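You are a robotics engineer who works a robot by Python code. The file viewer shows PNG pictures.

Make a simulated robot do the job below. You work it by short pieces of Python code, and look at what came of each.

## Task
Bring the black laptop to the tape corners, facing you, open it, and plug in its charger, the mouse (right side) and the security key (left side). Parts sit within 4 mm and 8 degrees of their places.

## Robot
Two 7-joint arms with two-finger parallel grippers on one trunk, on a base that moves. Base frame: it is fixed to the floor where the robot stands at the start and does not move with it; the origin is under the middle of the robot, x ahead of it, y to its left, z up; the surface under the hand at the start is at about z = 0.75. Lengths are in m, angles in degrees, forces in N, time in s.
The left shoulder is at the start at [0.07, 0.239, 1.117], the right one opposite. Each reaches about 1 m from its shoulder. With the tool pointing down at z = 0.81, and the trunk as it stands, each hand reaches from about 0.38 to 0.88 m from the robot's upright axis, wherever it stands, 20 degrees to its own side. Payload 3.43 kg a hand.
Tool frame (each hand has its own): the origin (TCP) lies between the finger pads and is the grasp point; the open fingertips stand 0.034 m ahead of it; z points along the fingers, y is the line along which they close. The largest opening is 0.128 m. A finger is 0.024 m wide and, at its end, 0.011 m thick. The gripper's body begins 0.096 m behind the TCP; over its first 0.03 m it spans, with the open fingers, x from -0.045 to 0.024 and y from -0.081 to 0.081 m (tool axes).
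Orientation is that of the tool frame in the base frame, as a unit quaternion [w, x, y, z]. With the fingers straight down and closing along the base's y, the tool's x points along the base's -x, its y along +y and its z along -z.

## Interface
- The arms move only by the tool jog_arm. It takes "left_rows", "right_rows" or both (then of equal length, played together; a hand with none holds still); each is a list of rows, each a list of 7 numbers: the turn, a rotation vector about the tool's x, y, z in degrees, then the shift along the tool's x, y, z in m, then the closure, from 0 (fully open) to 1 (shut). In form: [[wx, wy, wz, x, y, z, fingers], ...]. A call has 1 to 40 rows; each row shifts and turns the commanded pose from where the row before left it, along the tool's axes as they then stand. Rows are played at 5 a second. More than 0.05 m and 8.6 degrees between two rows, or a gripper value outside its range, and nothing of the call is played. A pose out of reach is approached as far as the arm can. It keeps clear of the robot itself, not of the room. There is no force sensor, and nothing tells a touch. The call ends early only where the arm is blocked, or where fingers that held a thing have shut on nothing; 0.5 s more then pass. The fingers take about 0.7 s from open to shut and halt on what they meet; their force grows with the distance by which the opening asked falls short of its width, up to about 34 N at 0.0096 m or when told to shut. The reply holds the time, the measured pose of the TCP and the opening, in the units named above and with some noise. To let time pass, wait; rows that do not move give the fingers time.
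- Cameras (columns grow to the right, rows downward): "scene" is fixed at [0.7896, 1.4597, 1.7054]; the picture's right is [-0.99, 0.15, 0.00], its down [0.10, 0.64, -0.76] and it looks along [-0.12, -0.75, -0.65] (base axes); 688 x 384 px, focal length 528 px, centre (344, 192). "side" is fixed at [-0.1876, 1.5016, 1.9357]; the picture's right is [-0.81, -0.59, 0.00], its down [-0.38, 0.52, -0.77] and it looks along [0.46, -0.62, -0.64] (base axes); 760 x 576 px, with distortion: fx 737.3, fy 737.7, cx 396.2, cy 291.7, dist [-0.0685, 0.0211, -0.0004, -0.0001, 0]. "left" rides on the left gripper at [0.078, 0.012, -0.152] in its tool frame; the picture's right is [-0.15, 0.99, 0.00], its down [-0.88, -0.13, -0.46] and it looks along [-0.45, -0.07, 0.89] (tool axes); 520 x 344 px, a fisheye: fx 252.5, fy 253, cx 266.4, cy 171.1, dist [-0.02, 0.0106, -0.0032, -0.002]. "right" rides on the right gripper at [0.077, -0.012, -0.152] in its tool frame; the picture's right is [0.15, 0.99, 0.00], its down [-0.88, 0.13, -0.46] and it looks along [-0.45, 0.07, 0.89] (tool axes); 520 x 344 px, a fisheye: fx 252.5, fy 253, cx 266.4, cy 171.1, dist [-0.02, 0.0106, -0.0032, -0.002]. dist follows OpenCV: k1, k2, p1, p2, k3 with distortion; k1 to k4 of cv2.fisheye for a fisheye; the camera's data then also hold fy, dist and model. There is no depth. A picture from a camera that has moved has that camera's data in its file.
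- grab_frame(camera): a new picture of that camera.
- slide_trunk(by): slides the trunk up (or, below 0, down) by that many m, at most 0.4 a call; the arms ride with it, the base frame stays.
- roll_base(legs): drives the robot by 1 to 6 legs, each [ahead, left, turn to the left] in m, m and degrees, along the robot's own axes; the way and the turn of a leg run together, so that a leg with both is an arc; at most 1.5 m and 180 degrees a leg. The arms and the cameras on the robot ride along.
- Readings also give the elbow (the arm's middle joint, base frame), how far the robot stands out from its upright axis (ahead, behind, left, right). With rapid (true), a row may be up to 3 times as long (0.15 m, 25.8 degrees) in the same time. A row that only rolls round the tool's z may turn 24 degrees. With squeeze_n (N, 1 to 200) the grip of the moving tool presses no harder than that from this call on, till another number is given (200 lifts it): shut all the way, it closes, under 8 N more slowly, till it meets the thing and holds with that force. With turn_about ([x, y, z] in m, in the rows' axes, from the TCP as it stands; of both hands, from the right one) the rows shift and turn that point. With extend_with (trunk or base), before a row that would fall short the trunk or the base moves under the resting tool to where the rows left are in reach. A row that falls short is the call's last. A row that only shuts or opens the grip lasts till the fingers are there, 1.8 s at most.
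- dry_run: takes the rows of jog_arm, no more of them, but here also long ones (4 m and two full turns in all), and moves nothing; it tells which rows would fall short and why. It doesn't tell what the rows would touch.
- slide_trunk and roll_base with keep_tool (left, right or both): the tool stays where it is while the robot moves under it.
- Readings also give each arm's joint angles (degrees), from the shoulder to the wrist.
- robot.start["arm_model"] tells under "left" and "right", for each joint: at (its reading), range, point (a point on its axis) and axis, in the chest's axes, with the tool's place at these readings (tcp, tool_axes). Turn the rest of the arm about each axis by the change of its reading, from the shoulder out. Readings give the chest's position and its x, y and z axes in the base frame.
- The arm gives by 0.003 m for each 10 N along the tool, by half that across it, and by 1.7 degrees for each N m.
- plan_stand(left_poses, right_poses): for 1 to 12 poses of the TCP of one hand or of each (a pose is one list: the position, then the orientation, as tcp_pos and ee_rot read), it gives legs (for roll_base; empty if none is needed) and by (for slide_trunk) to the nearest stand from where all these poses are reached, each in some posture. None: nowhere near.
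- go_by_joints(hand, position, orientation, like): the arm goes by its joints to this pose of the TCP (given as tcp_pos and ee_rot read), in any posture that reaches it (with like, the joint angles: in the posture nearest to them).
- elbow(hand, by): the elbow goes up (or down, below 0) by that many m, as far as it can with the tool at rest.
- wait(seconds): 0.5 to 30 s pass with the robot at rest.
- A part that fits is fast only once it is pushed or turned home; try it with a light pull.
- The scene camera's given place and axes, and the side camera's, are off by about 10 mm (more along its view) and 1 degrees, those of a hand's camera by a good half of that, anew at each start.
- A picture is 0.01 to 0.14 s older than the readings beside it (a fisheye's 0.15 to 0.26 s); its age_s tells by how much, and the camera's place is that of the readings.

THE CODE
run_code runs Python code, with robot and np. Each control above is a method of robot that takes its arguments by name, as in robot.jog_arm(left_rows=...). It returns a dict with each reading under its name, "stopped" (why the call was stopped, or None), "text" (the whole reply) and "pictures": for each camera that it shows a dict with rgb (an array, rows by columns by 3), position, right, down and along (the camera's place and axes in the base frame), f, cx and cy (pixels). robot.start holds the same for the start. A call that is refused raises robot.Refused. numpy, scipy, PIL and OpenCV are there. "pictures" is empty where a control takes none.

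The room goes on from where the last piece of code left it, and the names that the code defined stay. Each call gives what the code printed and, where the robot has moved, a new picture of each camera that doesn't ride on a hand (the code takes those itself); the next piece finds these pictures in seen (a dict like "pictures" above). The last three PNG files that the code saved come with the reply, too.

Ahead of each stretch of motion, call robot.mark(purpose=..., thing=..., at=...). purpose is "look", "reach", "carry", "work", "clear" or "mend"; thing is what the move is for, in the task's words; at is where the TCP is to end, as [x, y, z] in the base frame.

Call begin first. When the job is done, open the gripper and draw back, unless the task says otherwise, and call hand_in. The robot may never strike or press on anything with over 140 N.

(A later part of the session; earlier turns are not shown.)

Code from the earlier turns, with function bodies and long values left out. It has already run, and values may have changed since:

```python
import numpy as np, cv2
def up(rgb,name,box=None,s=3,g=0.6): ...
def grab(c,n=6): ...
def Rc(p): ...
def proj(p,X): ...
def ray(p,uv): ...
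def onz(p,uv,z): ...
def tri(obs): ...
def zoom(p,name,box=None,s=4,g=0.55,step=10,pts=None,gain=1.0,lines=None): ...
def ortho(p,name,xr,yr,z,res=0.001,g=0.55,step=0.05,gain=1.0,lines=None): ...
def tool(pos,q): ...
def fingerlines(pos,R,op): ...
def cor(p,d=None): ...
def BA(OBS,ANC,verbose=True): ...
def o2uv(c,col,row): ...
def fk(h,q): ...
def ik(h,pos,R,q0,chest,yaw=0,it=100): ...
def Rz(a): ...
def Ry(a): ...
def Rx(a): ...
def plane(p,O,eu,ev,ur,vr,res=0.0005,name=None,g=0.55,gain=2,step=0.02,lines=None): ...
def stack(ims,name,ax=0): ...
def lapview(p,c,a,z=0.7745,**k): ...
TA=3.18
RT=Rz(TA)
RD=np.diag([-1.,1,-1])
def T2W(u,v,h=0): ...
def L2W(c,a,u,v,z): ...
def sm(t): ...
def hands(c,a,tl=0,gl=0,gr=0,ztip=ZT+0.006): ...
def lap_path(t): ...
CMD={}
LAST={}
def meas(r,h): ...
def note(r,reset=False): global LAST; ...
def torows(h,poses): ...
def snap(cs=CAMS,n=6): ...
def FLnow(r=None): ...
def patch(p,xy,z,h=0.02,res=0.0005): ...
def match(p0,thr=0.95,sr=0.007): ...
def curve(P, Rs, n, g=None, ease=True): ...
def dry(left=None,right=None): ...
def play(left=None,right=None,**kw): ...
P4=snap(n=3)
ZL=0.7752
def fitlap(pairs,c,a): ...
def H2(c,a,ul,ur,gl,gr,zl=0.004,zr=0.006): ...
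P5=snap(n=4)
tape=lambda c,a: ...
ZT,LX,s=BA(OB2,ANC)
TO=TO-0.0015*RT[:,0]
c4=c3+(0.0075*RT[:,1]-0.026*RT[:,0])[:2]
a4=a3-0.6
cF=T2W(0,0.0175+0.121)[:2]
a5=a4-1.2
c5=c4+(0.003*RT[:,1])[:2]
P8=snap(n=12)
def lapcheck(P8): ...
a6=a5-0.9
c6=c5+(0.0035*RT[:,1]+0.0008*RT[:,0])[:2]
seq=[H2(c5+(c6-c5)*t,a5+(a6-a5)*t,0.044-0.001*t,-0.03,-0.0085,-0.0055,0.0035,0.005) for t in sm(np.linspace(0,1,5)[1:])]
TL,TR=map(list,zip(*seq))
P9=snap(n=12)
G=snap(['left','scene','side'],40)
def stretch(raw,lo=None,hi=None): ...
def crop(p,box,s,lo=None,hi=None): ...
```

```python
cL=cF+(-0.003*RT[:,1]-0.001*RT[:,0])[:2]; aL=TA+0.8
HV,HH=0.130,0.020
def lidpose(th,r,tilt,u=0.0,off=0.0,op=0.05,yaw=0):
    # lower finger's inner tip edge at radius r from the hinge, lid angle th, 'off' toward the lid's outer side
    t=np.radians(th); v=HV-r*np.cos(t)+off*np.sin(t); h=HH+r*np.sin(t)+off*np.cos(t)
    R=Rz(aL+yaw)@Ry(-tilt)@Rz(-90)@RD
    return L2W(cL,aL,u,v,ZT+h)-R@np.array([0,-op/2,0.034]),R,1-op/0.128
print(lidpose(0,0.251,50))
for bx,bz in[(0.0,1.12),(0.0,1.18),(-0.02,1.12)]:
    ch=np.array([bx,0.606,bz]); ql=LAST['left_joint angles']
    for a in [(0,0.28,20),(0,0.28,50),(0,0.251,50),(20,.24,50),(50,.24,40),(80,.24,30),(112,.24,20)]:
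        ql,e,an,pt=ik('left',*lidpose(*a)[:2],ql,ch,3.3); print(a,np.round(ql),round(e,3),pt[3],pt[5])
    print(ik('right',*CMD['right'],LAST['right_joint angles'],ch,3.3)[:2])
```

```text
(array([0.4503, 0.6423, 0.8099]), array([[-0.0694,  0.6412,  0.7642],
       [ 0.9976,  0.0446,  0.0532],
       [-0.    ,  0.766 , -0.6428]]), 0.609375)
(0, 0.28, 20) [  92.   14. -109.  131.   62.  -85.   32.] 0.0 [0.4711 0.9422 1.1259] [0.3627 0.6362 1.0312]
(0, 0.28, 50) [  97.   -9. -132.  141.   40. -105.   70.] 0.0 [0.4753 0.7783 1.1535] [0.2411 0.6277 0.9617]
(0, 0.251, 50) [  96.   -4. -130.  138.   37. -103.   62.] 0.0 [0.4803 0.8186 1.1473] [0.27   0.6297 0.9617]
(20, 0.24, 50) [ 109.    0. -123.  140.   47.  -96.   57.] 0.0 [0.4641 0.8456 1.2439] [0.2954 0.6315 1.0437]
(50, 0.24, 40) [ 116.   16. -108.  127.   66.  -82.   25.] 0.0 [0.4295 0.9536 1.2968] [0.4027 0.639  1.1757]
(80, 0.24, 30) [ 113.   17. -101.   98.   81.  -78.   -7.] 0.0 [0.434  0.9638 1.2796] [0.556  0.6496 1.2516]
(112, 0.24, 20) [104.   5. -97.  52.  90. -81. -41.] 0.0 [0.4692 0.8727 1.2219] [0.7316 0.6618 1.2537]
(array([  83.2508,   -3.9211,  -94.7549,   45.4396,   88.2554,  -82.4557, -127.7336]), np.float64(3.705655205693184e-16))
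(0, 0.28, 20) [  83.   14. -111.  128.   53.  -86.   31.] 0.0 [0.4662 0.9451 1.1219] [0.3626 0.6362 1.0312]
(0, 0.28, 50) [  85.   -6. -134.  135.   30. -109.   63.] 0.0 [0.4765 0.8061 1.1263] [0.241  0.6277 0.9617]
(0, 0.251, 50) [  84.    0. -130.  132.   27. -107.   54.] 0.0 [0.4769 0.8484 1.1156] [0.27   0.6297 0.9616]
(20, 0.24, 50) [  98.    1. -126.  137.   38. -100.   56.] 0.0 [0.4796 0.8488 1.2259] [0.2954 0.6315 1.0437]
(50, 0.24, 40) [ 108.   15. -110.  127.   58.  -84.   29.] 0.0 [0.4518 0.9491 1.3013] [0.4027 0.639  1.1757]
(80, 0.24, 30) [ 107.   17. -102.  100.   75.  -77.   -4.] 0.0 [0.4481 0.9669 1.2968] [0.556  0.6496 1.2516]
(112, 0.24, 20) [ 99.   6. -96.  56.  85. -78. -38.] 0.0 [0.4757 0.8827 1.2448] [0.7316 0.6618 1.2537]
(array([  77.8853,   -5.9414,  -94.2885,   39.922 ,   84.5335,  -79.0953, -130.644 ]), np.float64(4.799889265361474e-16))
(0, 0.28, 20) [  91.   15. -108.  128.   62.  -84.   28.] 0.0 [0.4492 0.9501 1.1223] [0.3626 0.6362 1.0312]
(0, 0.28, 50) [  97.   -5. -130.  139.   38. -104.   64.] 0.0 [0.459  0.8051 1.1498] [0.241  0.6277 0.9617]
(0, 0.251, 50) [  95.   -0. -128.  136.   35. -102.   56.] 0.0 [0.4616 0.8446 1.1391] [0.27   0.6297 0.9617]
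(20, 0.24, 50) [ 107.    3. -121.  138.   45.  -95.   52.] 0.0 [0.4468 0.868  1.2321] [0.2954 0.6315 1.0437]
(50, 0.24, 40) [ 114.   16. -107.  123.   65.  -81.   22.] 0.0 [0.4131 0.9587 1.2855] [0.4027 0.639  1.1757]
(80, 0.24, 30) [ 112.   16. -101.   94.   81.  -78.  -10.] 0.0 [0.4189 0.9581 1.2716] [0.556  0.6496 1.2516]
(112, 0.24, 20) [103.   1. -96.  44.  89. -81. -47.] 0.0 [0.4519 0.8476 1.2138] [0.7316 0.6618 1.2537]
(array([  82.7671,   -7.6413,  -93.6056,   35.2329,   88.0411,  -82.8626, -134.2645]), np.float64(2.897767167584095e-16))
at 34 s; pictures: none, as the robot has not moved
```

```python
L,R=H2(cL,aL,0.03,-0.035,0.01,0.004,0.012,0.008)
robot.mark(purpose='clear',thing='black laptop',at=[float(x) for x in L[0]])
r=play(curve([CMD['left'][0],L[0]-[0,0,.008],L[0]],[CMD['left'][1],L[1]],4),curve([CMD['right'][0],R[0],R[0]],[CMD['right'][1],R[1]],4))
q=lidpose(0,0.275,50,off=0.003)
robot.mark(purpose='reach',thing='laptop lid',at=[float(x) for x in lidpose(0,0.251,50,off=0.003)[0]])
r=robot.roll_base(legs=[[-0.145,0,0]],keep_tool='right'); note(r,True)
AL=curve([CMD['left'][0],(CMD['left'][0]+q[0])/2+[0.04,0,0.03],q[0]],[CMD['left'][1],q[1]],17,g=(0,q[2]))
dry(AL)
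```

```text
left [0.4382 0.6124 0.795 ] err mm [-2.2  0.9  0.1] deg [ 0.   -0.11 -0.08] open 0.1276 [ 72.   7. -94. 138.  74. -99. 130.]
right [0.7338 0.696  0.7918] err mm [ 0.7 -1.   0.9] deg [ 0.23  0.01 -0.2 ] open 0.128 [  85.    9.  -97.   88.   85.  -82. -101.]
t 35.3 stopped None base [0.1464, 0.6109, 3.3] chest [0.148, 0.6143, 1.1191]
left [0.2961 0.6058 0.7948] err mm [0. 0. 0.] deg [0. 0. 0.] open 0.1276 [ 72.   7. -94. 138.  74. -99. 130.]
right [0.7356 0.6982 0.7912] err mm [0. 0. 0.] deg [0. 0. 0.] open 0.128 [  84.   -3.  -94.   46.   88.  -83. -131.]
t 38.8 stopped None base [0.001, 0.602, 3.3] chest [0.0061, 0.606, 1.1201]
left_rows 17 max deg 7.8 max m 0.0124
every row is in reach
at 39 s; pictures: scene, side
```

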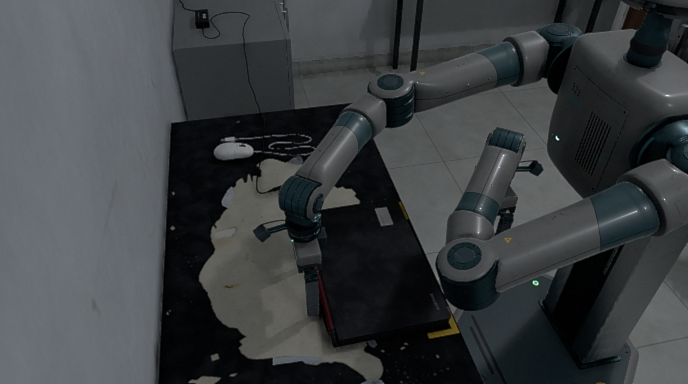

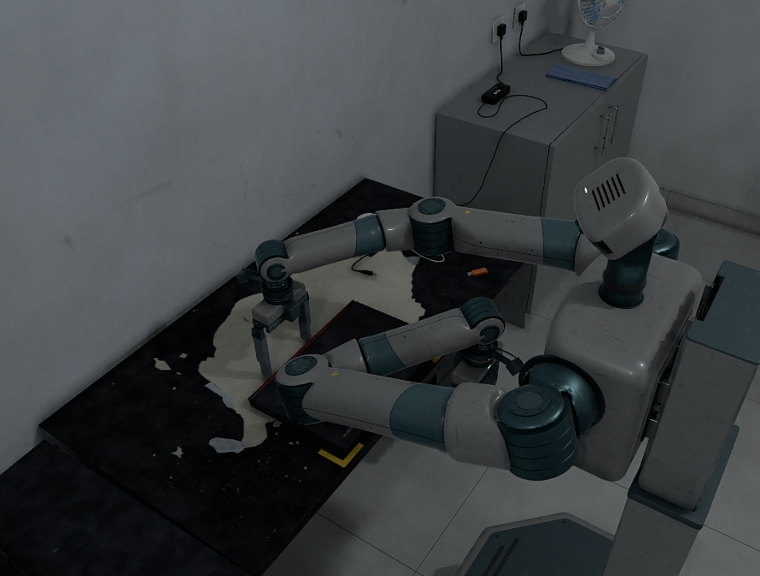

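```python
P10=snap(n=15)
r=play(AL)
P11=snap(n=25)
def front(p,name=None,ur=(-0.1,0.1),hr=(-0.01,0.04),res=0.00015,gain=6,v=-0.121):
    return plane(p,L2W(cL,aL,0,v,ZT),-Rz(aL)[:,1],[0,0,1],ur,hr,res=res,gain=gain,step=0.01,name=name)[1]
zoom(cor(P10['left']),'a.png',s=2.5,step=20,gain=3)
zoom(cor(P11['left']),'b.png',s=2.5,step=20,gain=3)
stack([front(cor(P10['left'])),front(cor(P11['left']))],'c.png')
```

```text
left [0.4246 0.6402 0.8144] err mm [-1.7 -0.4  1.5] deg [-0.14  0.02  0.34] open 0.049 [ 101.  -13. -133.  142.   43. -103.   75.]
right [0.7354 0.6978 0.7916] err mm [-0.2 -0.4  0.4] deg [ 0.   -0.11 -0.  ] open 0.128 [  84.   -3.  -94.   46.   88.  -83. -131.]
t 42.8 stopped None base [0.0011, 0.602, 3.3] chest [0.0058, 0.6056, 1.1204]
at 43 s; pictures: scene, side, a.png, b.png, c.png
```

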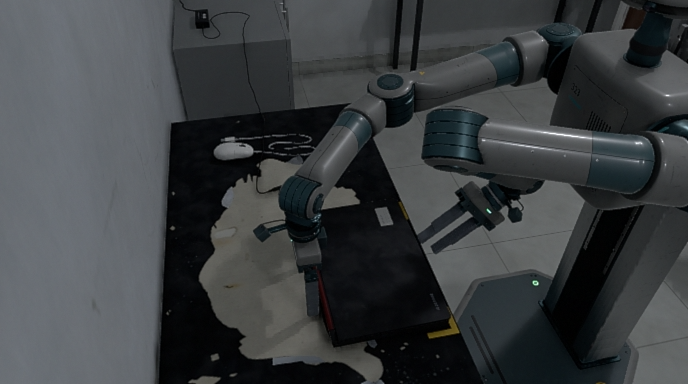

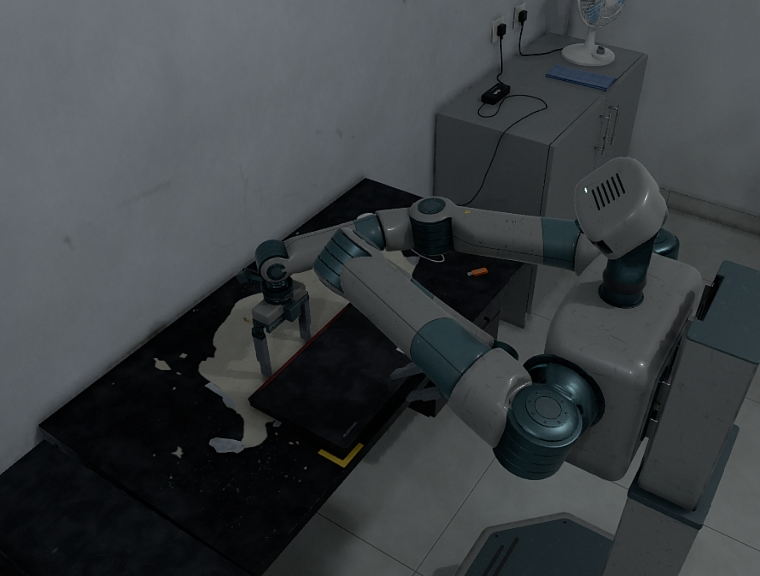

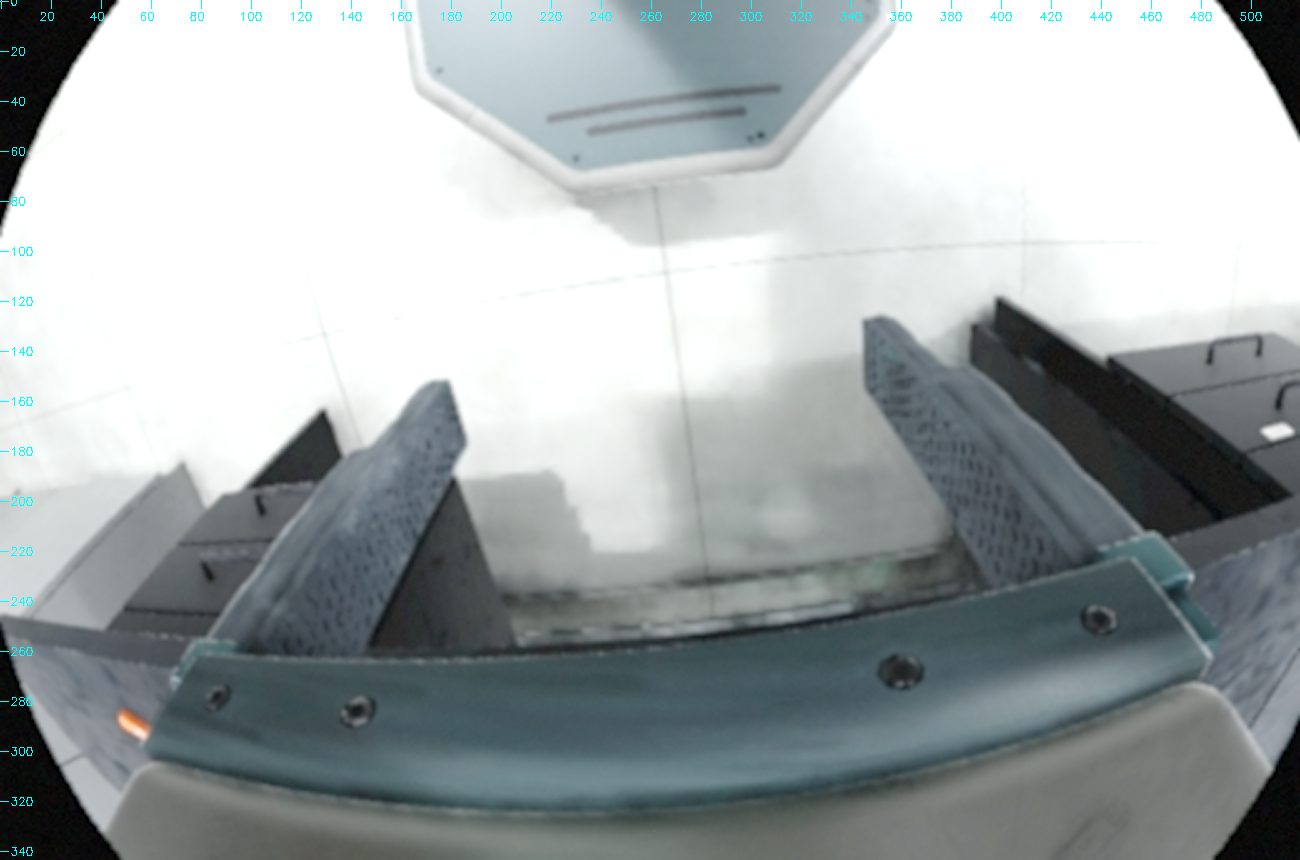

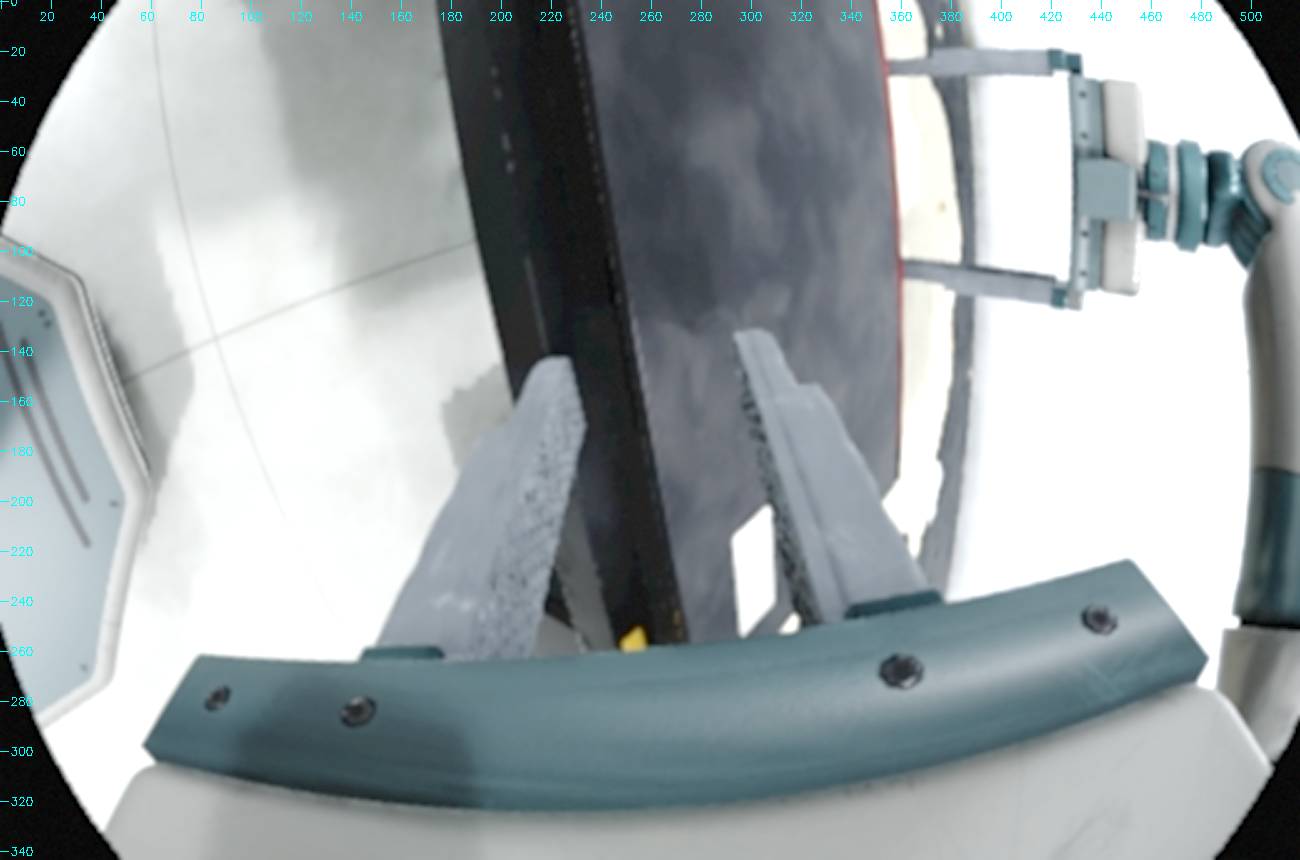

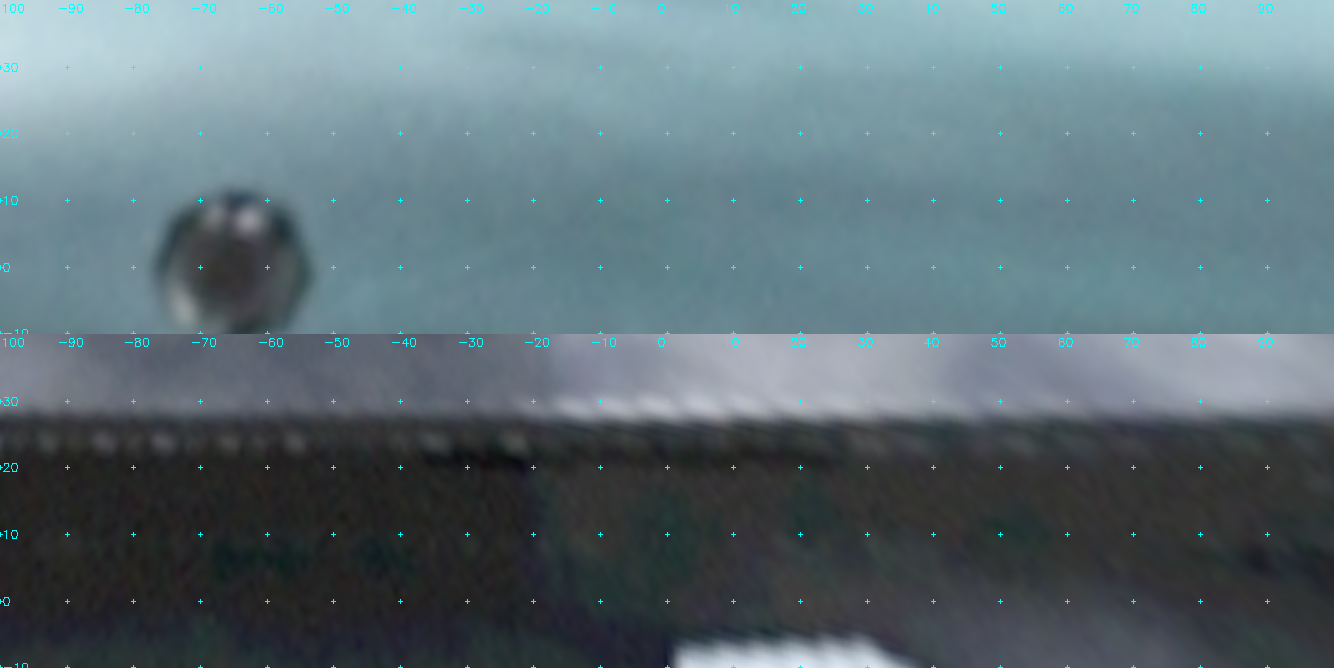

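```python
G=snap(['left'],120)['left']; g=cor(G)
raw,_=plane(g,L2W(cL,aL,0,-0.121,ZT),-Rz(aL)[:,1],[0,0,1],(-0.08,0.08),(-0.015,0.04),res=0.0001)
lum=raw.mean(2)
def gr(l,lo,hi): return np.repeat((255*np.clip((l-lo)/(hi-lo),0,1)).astype(np.uint8)[...,None],3,2)
stack([gr(lum,0,5),gr(lum,0,14)],'a.png')
hs=40-np.arange(lum.shape[0])*0.1
for (u0,u1) in[(-75,-42),(-35,-22),(-15,22),(32,70)]:
    print(u0,u1,np.round(lum[80:260:10,(u0+80)*10:(u1+80)*10].mean(1),1))
print(hs[80:260:10])
print(Rz(aL).T@(g['position']-np.r_[cL,ZT]))
zoom(g,'b.png',(190,100,330,220),s=9,gain=6,lines=FLnow()[:2])
```

```text
-75 -42 [8.6 8.8 9.  8.2 5.7 3.4 2.5 2.6 2.7 2.2 1.5 1.2 1.2 1.2 1.2 1.2 1.1 1.2]
-35 -22 [8.8 9.  9.1 8.3 5.9 3.5 2.5 2.7 2.7 1.8 0.8 0.4 0.7 1.  1.2 1.2 1.2 1.2]
-15 22 [19.  20.1 22.  21.8 16.4  8.3  3.6  2.7  2.5  1.9  1.4  1.4  1.8  2.1  2.3  2.2  2.2  2.2]
32 70 [15.6 15.9 16.1 14.7 10.8  6.1  3.7  3.4  3.6  3.5  3.   2.6  2.4  2.3  2.3  2.3  2.3  2.3]
[32. 31. 30. 29. 28. 27. 26. 25. 24. 23. 22. 21. 20. 19. 18. 17. 16. 15.]
[-0.2581  0.0716  0.168 ]
at 43 s; pictures: a.png, b.png
```

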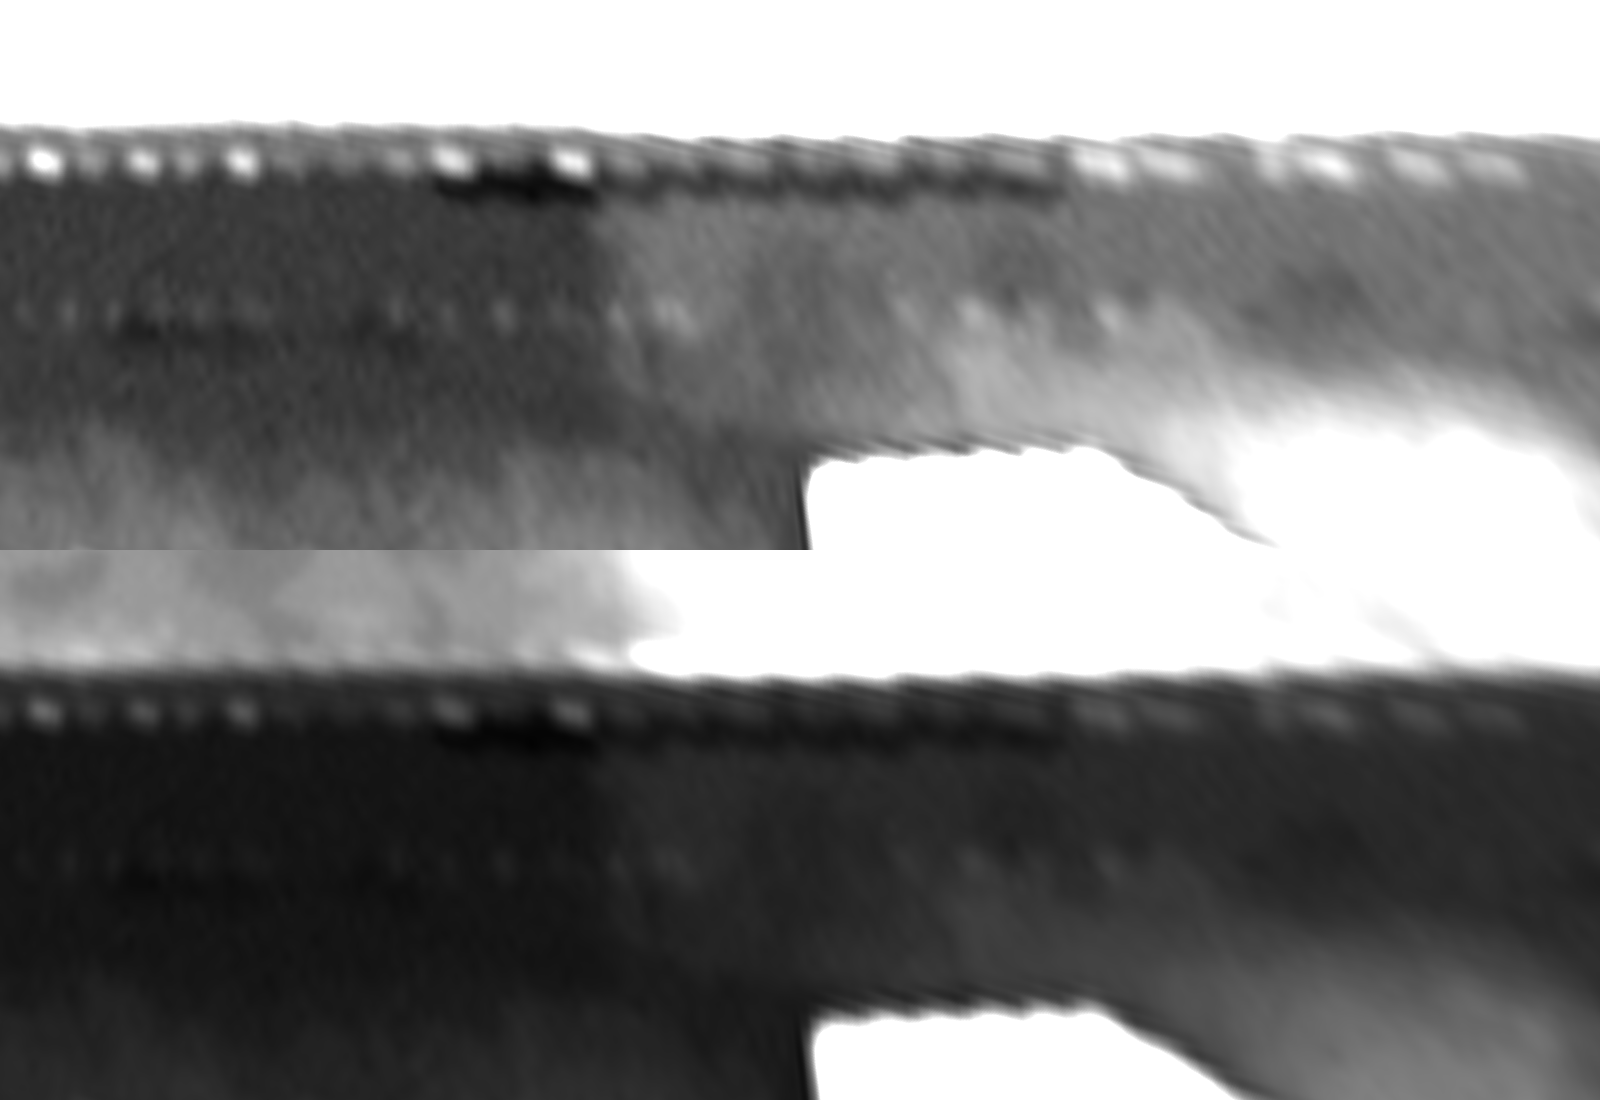

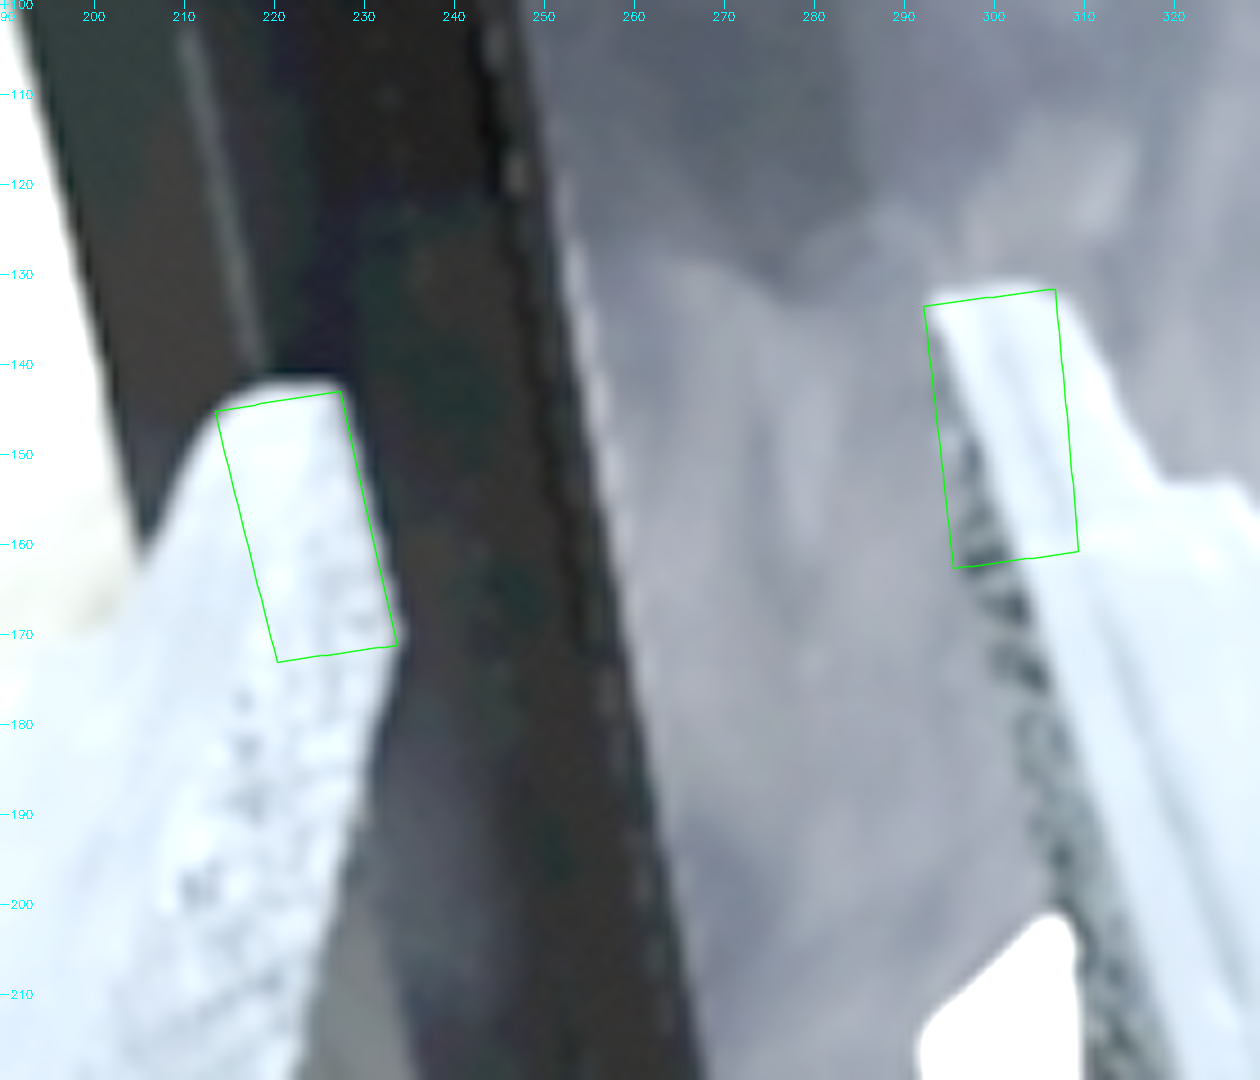

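```python
q=lidpose(0,0.2495,50,u=-0.005,off=-0.0002)
pr,Rr=CMD['right']
r=play(curve([CMD['left'][0],q[0]-[0.005,0,0],q[0]],[CMD['left'][1],q[1]],6),curve([pr,pr-0.005*RT[:,0]-[0,0,0.002]],[Rr,Rr],6))
def lidlook(n=30,name='b.png',box=(200,100,320,200),gain=10):
    g=cor(snap(['left'],n)['left']); zoom(g,name,box,s=10,gain=gain,g=0.6)
    p,R=meas(LAST,'left'); t=Rz(aL).T@(p+R@[0,-LAST['left_opening']/2,.034]-np.r_[cL,ZT]); print('tip v,u,h',t*[1,-1,1],'r',np.hypot(HV-t[0],t[2]-HH),'th',np.degrees(np.arctan2(t[2]-HH,HV-t[0])))
    return g
g=lidlook(40)
```

```text
left [0.4515 0.6467 0.8117] err mm [ 0.1 -0.6  2. ] deg [-0.14  0.02  0.34] open 0.049 [ 102.  -10. -135.  139.   40.  -99.   71.]
right [0.7299 0.6955 0.7904] err mm [-0.7 -2.4  1.2] deg [ 0.   -0.11 -0.  ] open 0.128 [  84.   -2.  -94.   49.   88.  -83. -130.]
t 44.3 stopped None base [0.0011, 0.602, 3.3] chest [0.0059, 0.6057, 1.1204]
tip v,u,h [-0.1192 -0.0043  0.0222] r 0.24917314778856883 th 0.5048765549643588
at 44 s; pictures: scene, side, b.png
```

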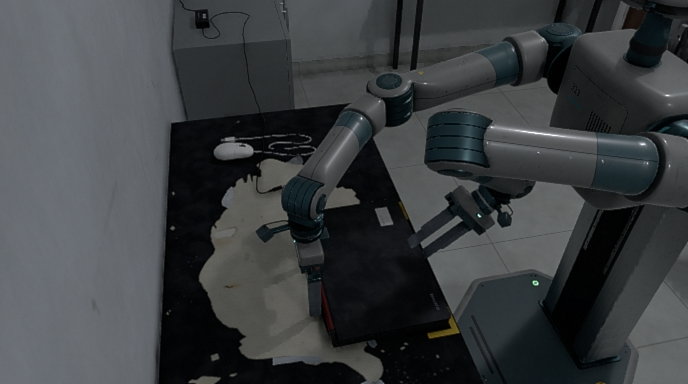

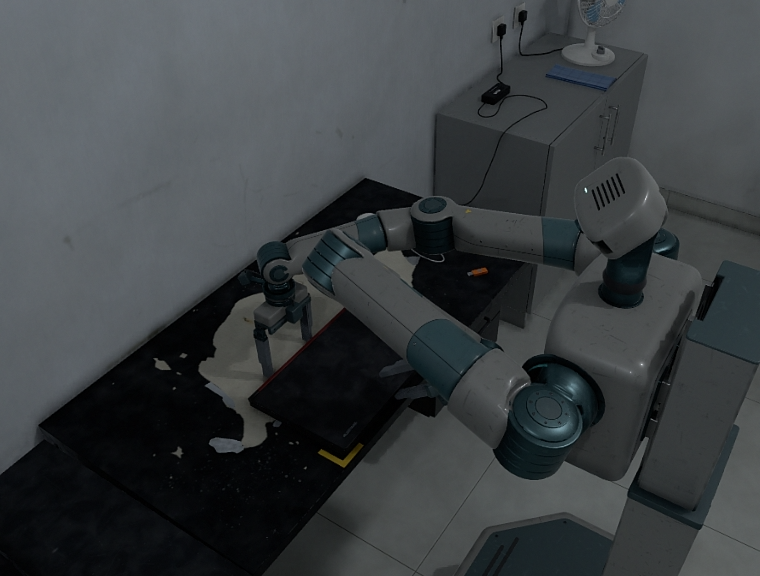

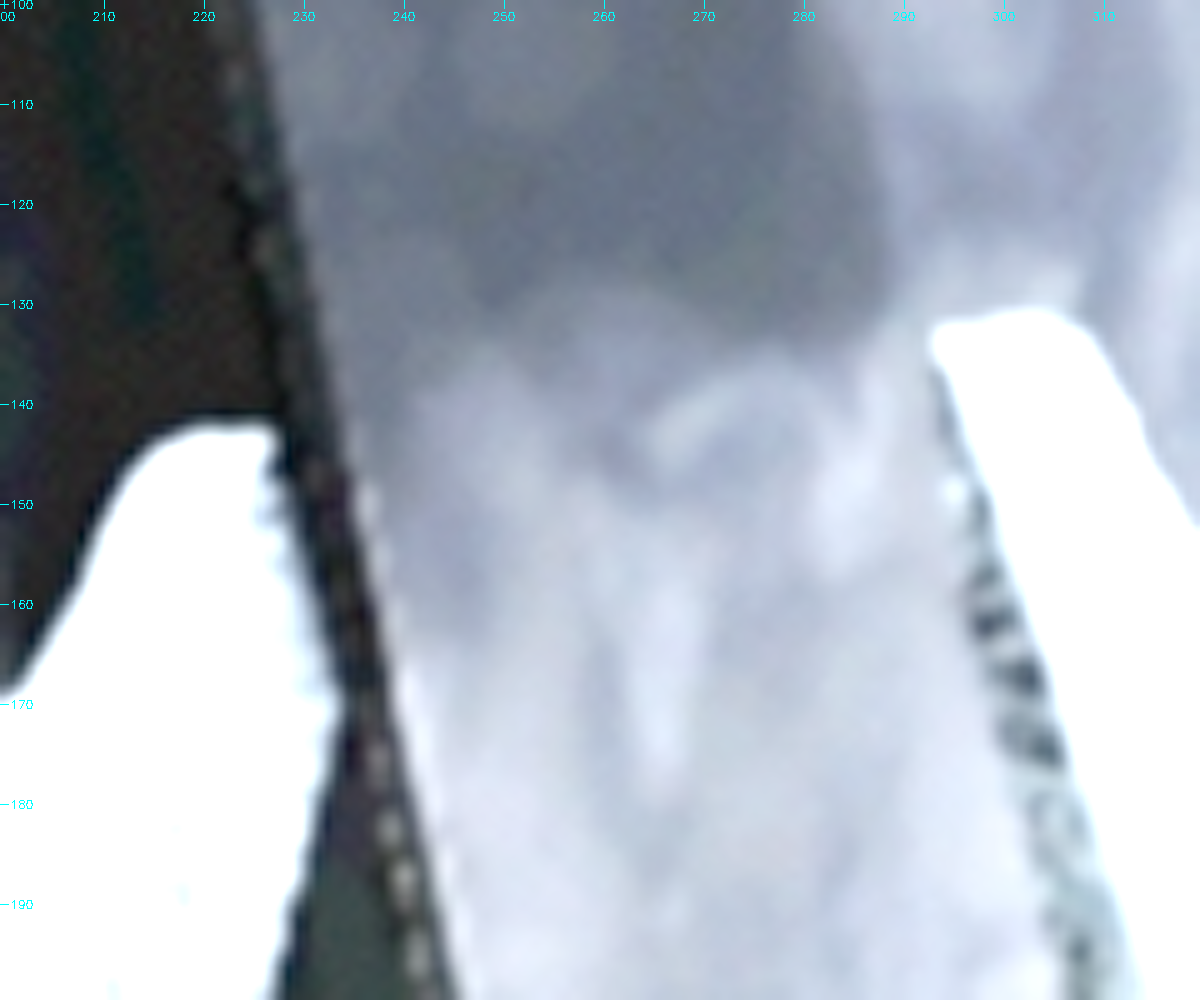

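```python
robot.mark(purpose='work',thing='laptop lid',at=[float(x) for x in lidpose(110,0.24,20)[0]])
pr,Rr=CMD['right']
TL=[lidpose(0,r_,50,u=-0.005,off=-0.0005) for r_ in(0.248,0.2465,0.245)]
r=play(TL,curve([pr,pr-0.002*RT[:,0]],[Rr,Rr],3))
g=lidlook(20,'a.png')
TL=[lidpose(th,0.245,50,u=-0.005,off=-0.0005) for th in(0.4,1,1.8,2.7,3.5)]
r=play(TL)
g=lidlook(20,'b.png')
P12=snap(['scene','side'],10)
zoom(P12['scene'],'c.png',(300,180,490,360),s=6,gain=3)
```

```text
left [0.4522 0.6478 0.8103] err mm [-3.7  0.1  0.9] deg [0.09 0.5  0.  ] open 0.0496 [ 102.   -9. -135.  139.   40.  -98.   70.]
right [0.73   0.6968 0.7899] err mm [ 1.4 -1.   0.7] deg [ 0.13 -0.34  0.11] open 0.1279 [  84.   -2.  -94.   50.   88.  -82. -129.]
t 45.4 stopped None base [0.0011, 0.602, 3.3] chest [0.0059, 0.6057, 1.1204]
tip v,u,h [-0.1189 -0.0055  0.0205] r 0.24891137821532064 th 0.11190995361160966
left [0.4537 0.6479 0.8233] err mm [-2.6  0.2 -1. ] deg [0.06 0.46 0.08] open 0.05 [ 104.   -9. -133.  140.   42.  -97.   70.]
right [0.7301 0.6968 0.7899] err mm [ 1.5 -1.   0.7] deg [ 0.13 -0.34  0.11] open 0.1279 [  84.   -2.  -94.   50.   88.  -82. -129.]
t 46.9 stopped None base [0.0011, 0.602, 3.3] chest [0.0061, 0.6058, 1.12]
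tip v,u,h [-0.1175 -0.0055  0.0333] r 0.24787322022596844 th 3.084918530330916
at 47 s; pictures: scene, side, a.png, b.png, c.png
```

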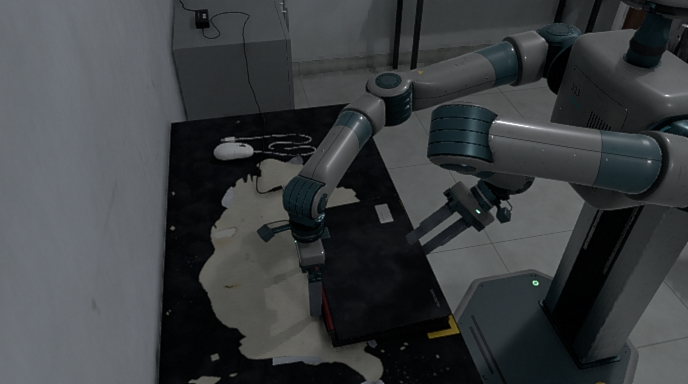

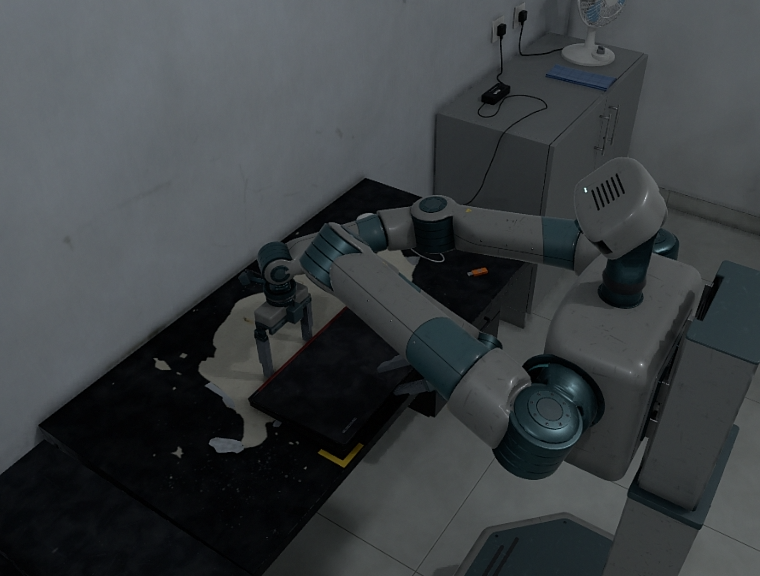

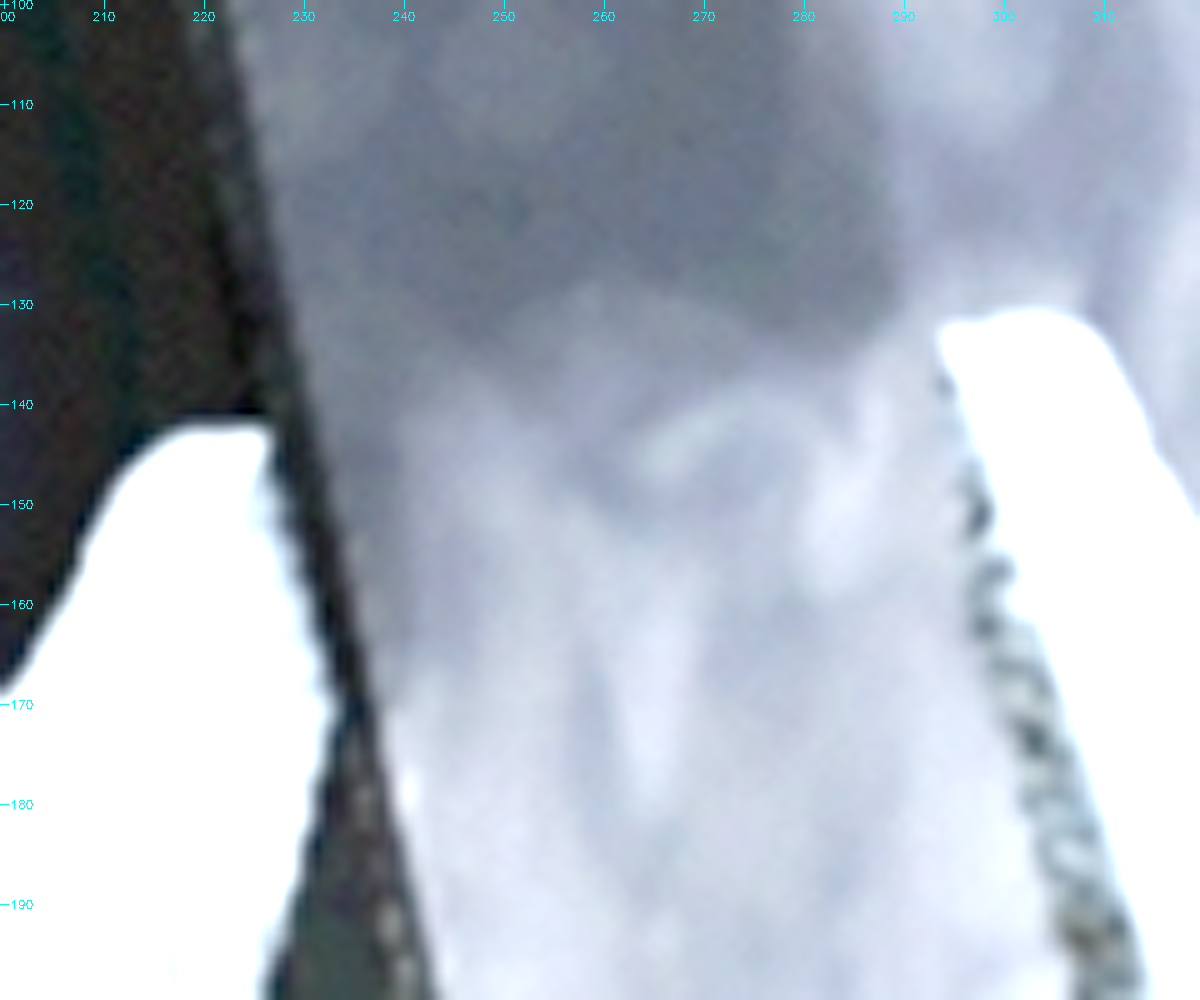

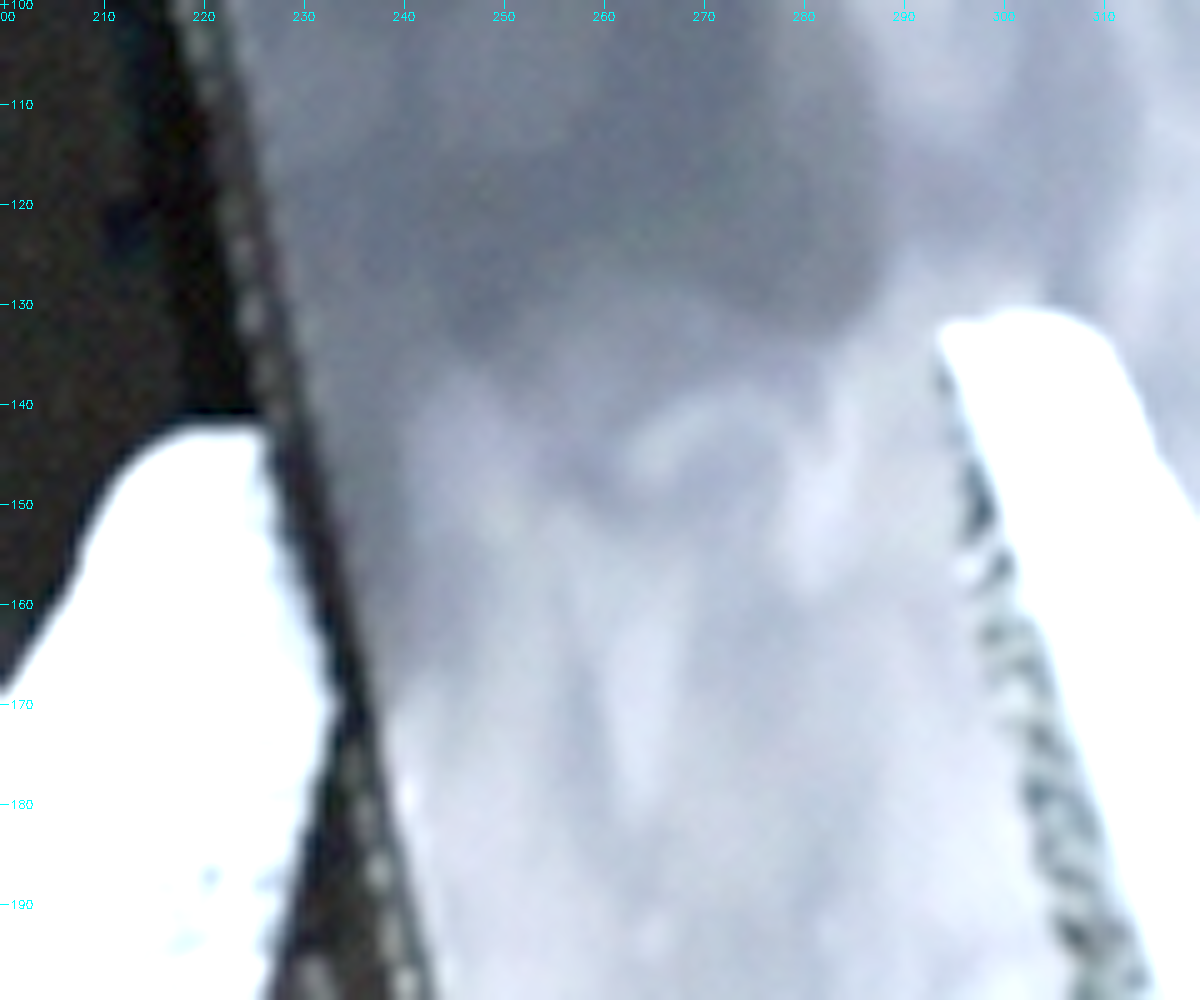

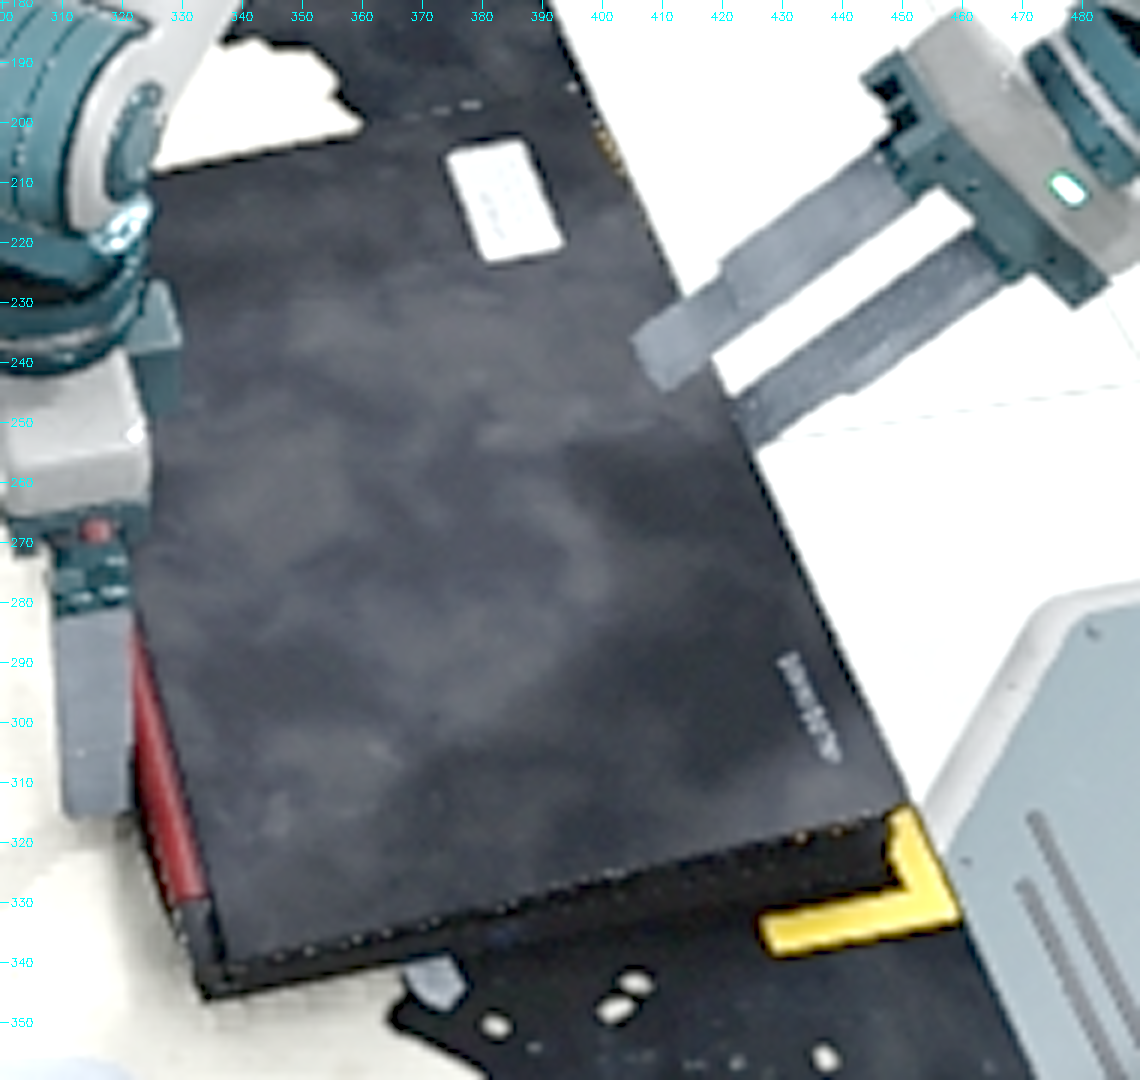

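```python
TL=[lidpose(th,r_,50,u=-0.005,off=-0.0005) for th,r_ in[(4.5,.245),(6.5,.2448),(9,.2444),(12,.244),(15,.2433),(18,.2426),(20.5,.242),(22,.2415)]]
r=play(TL)
g=lidlook(15,'b.png',box=(150,70,330,220),gain=5)
P12=snap(['scene','side'],10)
zoom(P12['scene'],'c.png',(300,150,490,360),s=5,gain=3)
```

```text
left [0.4733 0.6492 0.9   ] err mm [-3.5  0.1  0.1] deg [0.02 0.64 0.15] open 0.0501 [ 115.   -3. -125.  142.   50.  -91.   63.]
right [0.7301 0.6968 0.7899] err mm [ 1.5 -1.   0.7] deg [ 0.13 -0.34  0.11] open 0.1279 [  84.   -2.  -94.   49.   88.  -82. -129.]
t 49.0 stopped None base [0.0011, 0.6019, 3.3] chest [0.0057, 0.6058, 1.1221]
tip v,u,h [-0.098  -0.0054  0.11  ] r 0.24514172845427912 th 21.5317455632871
at 49 s; pictures: scene, side, b.png, c.png
```

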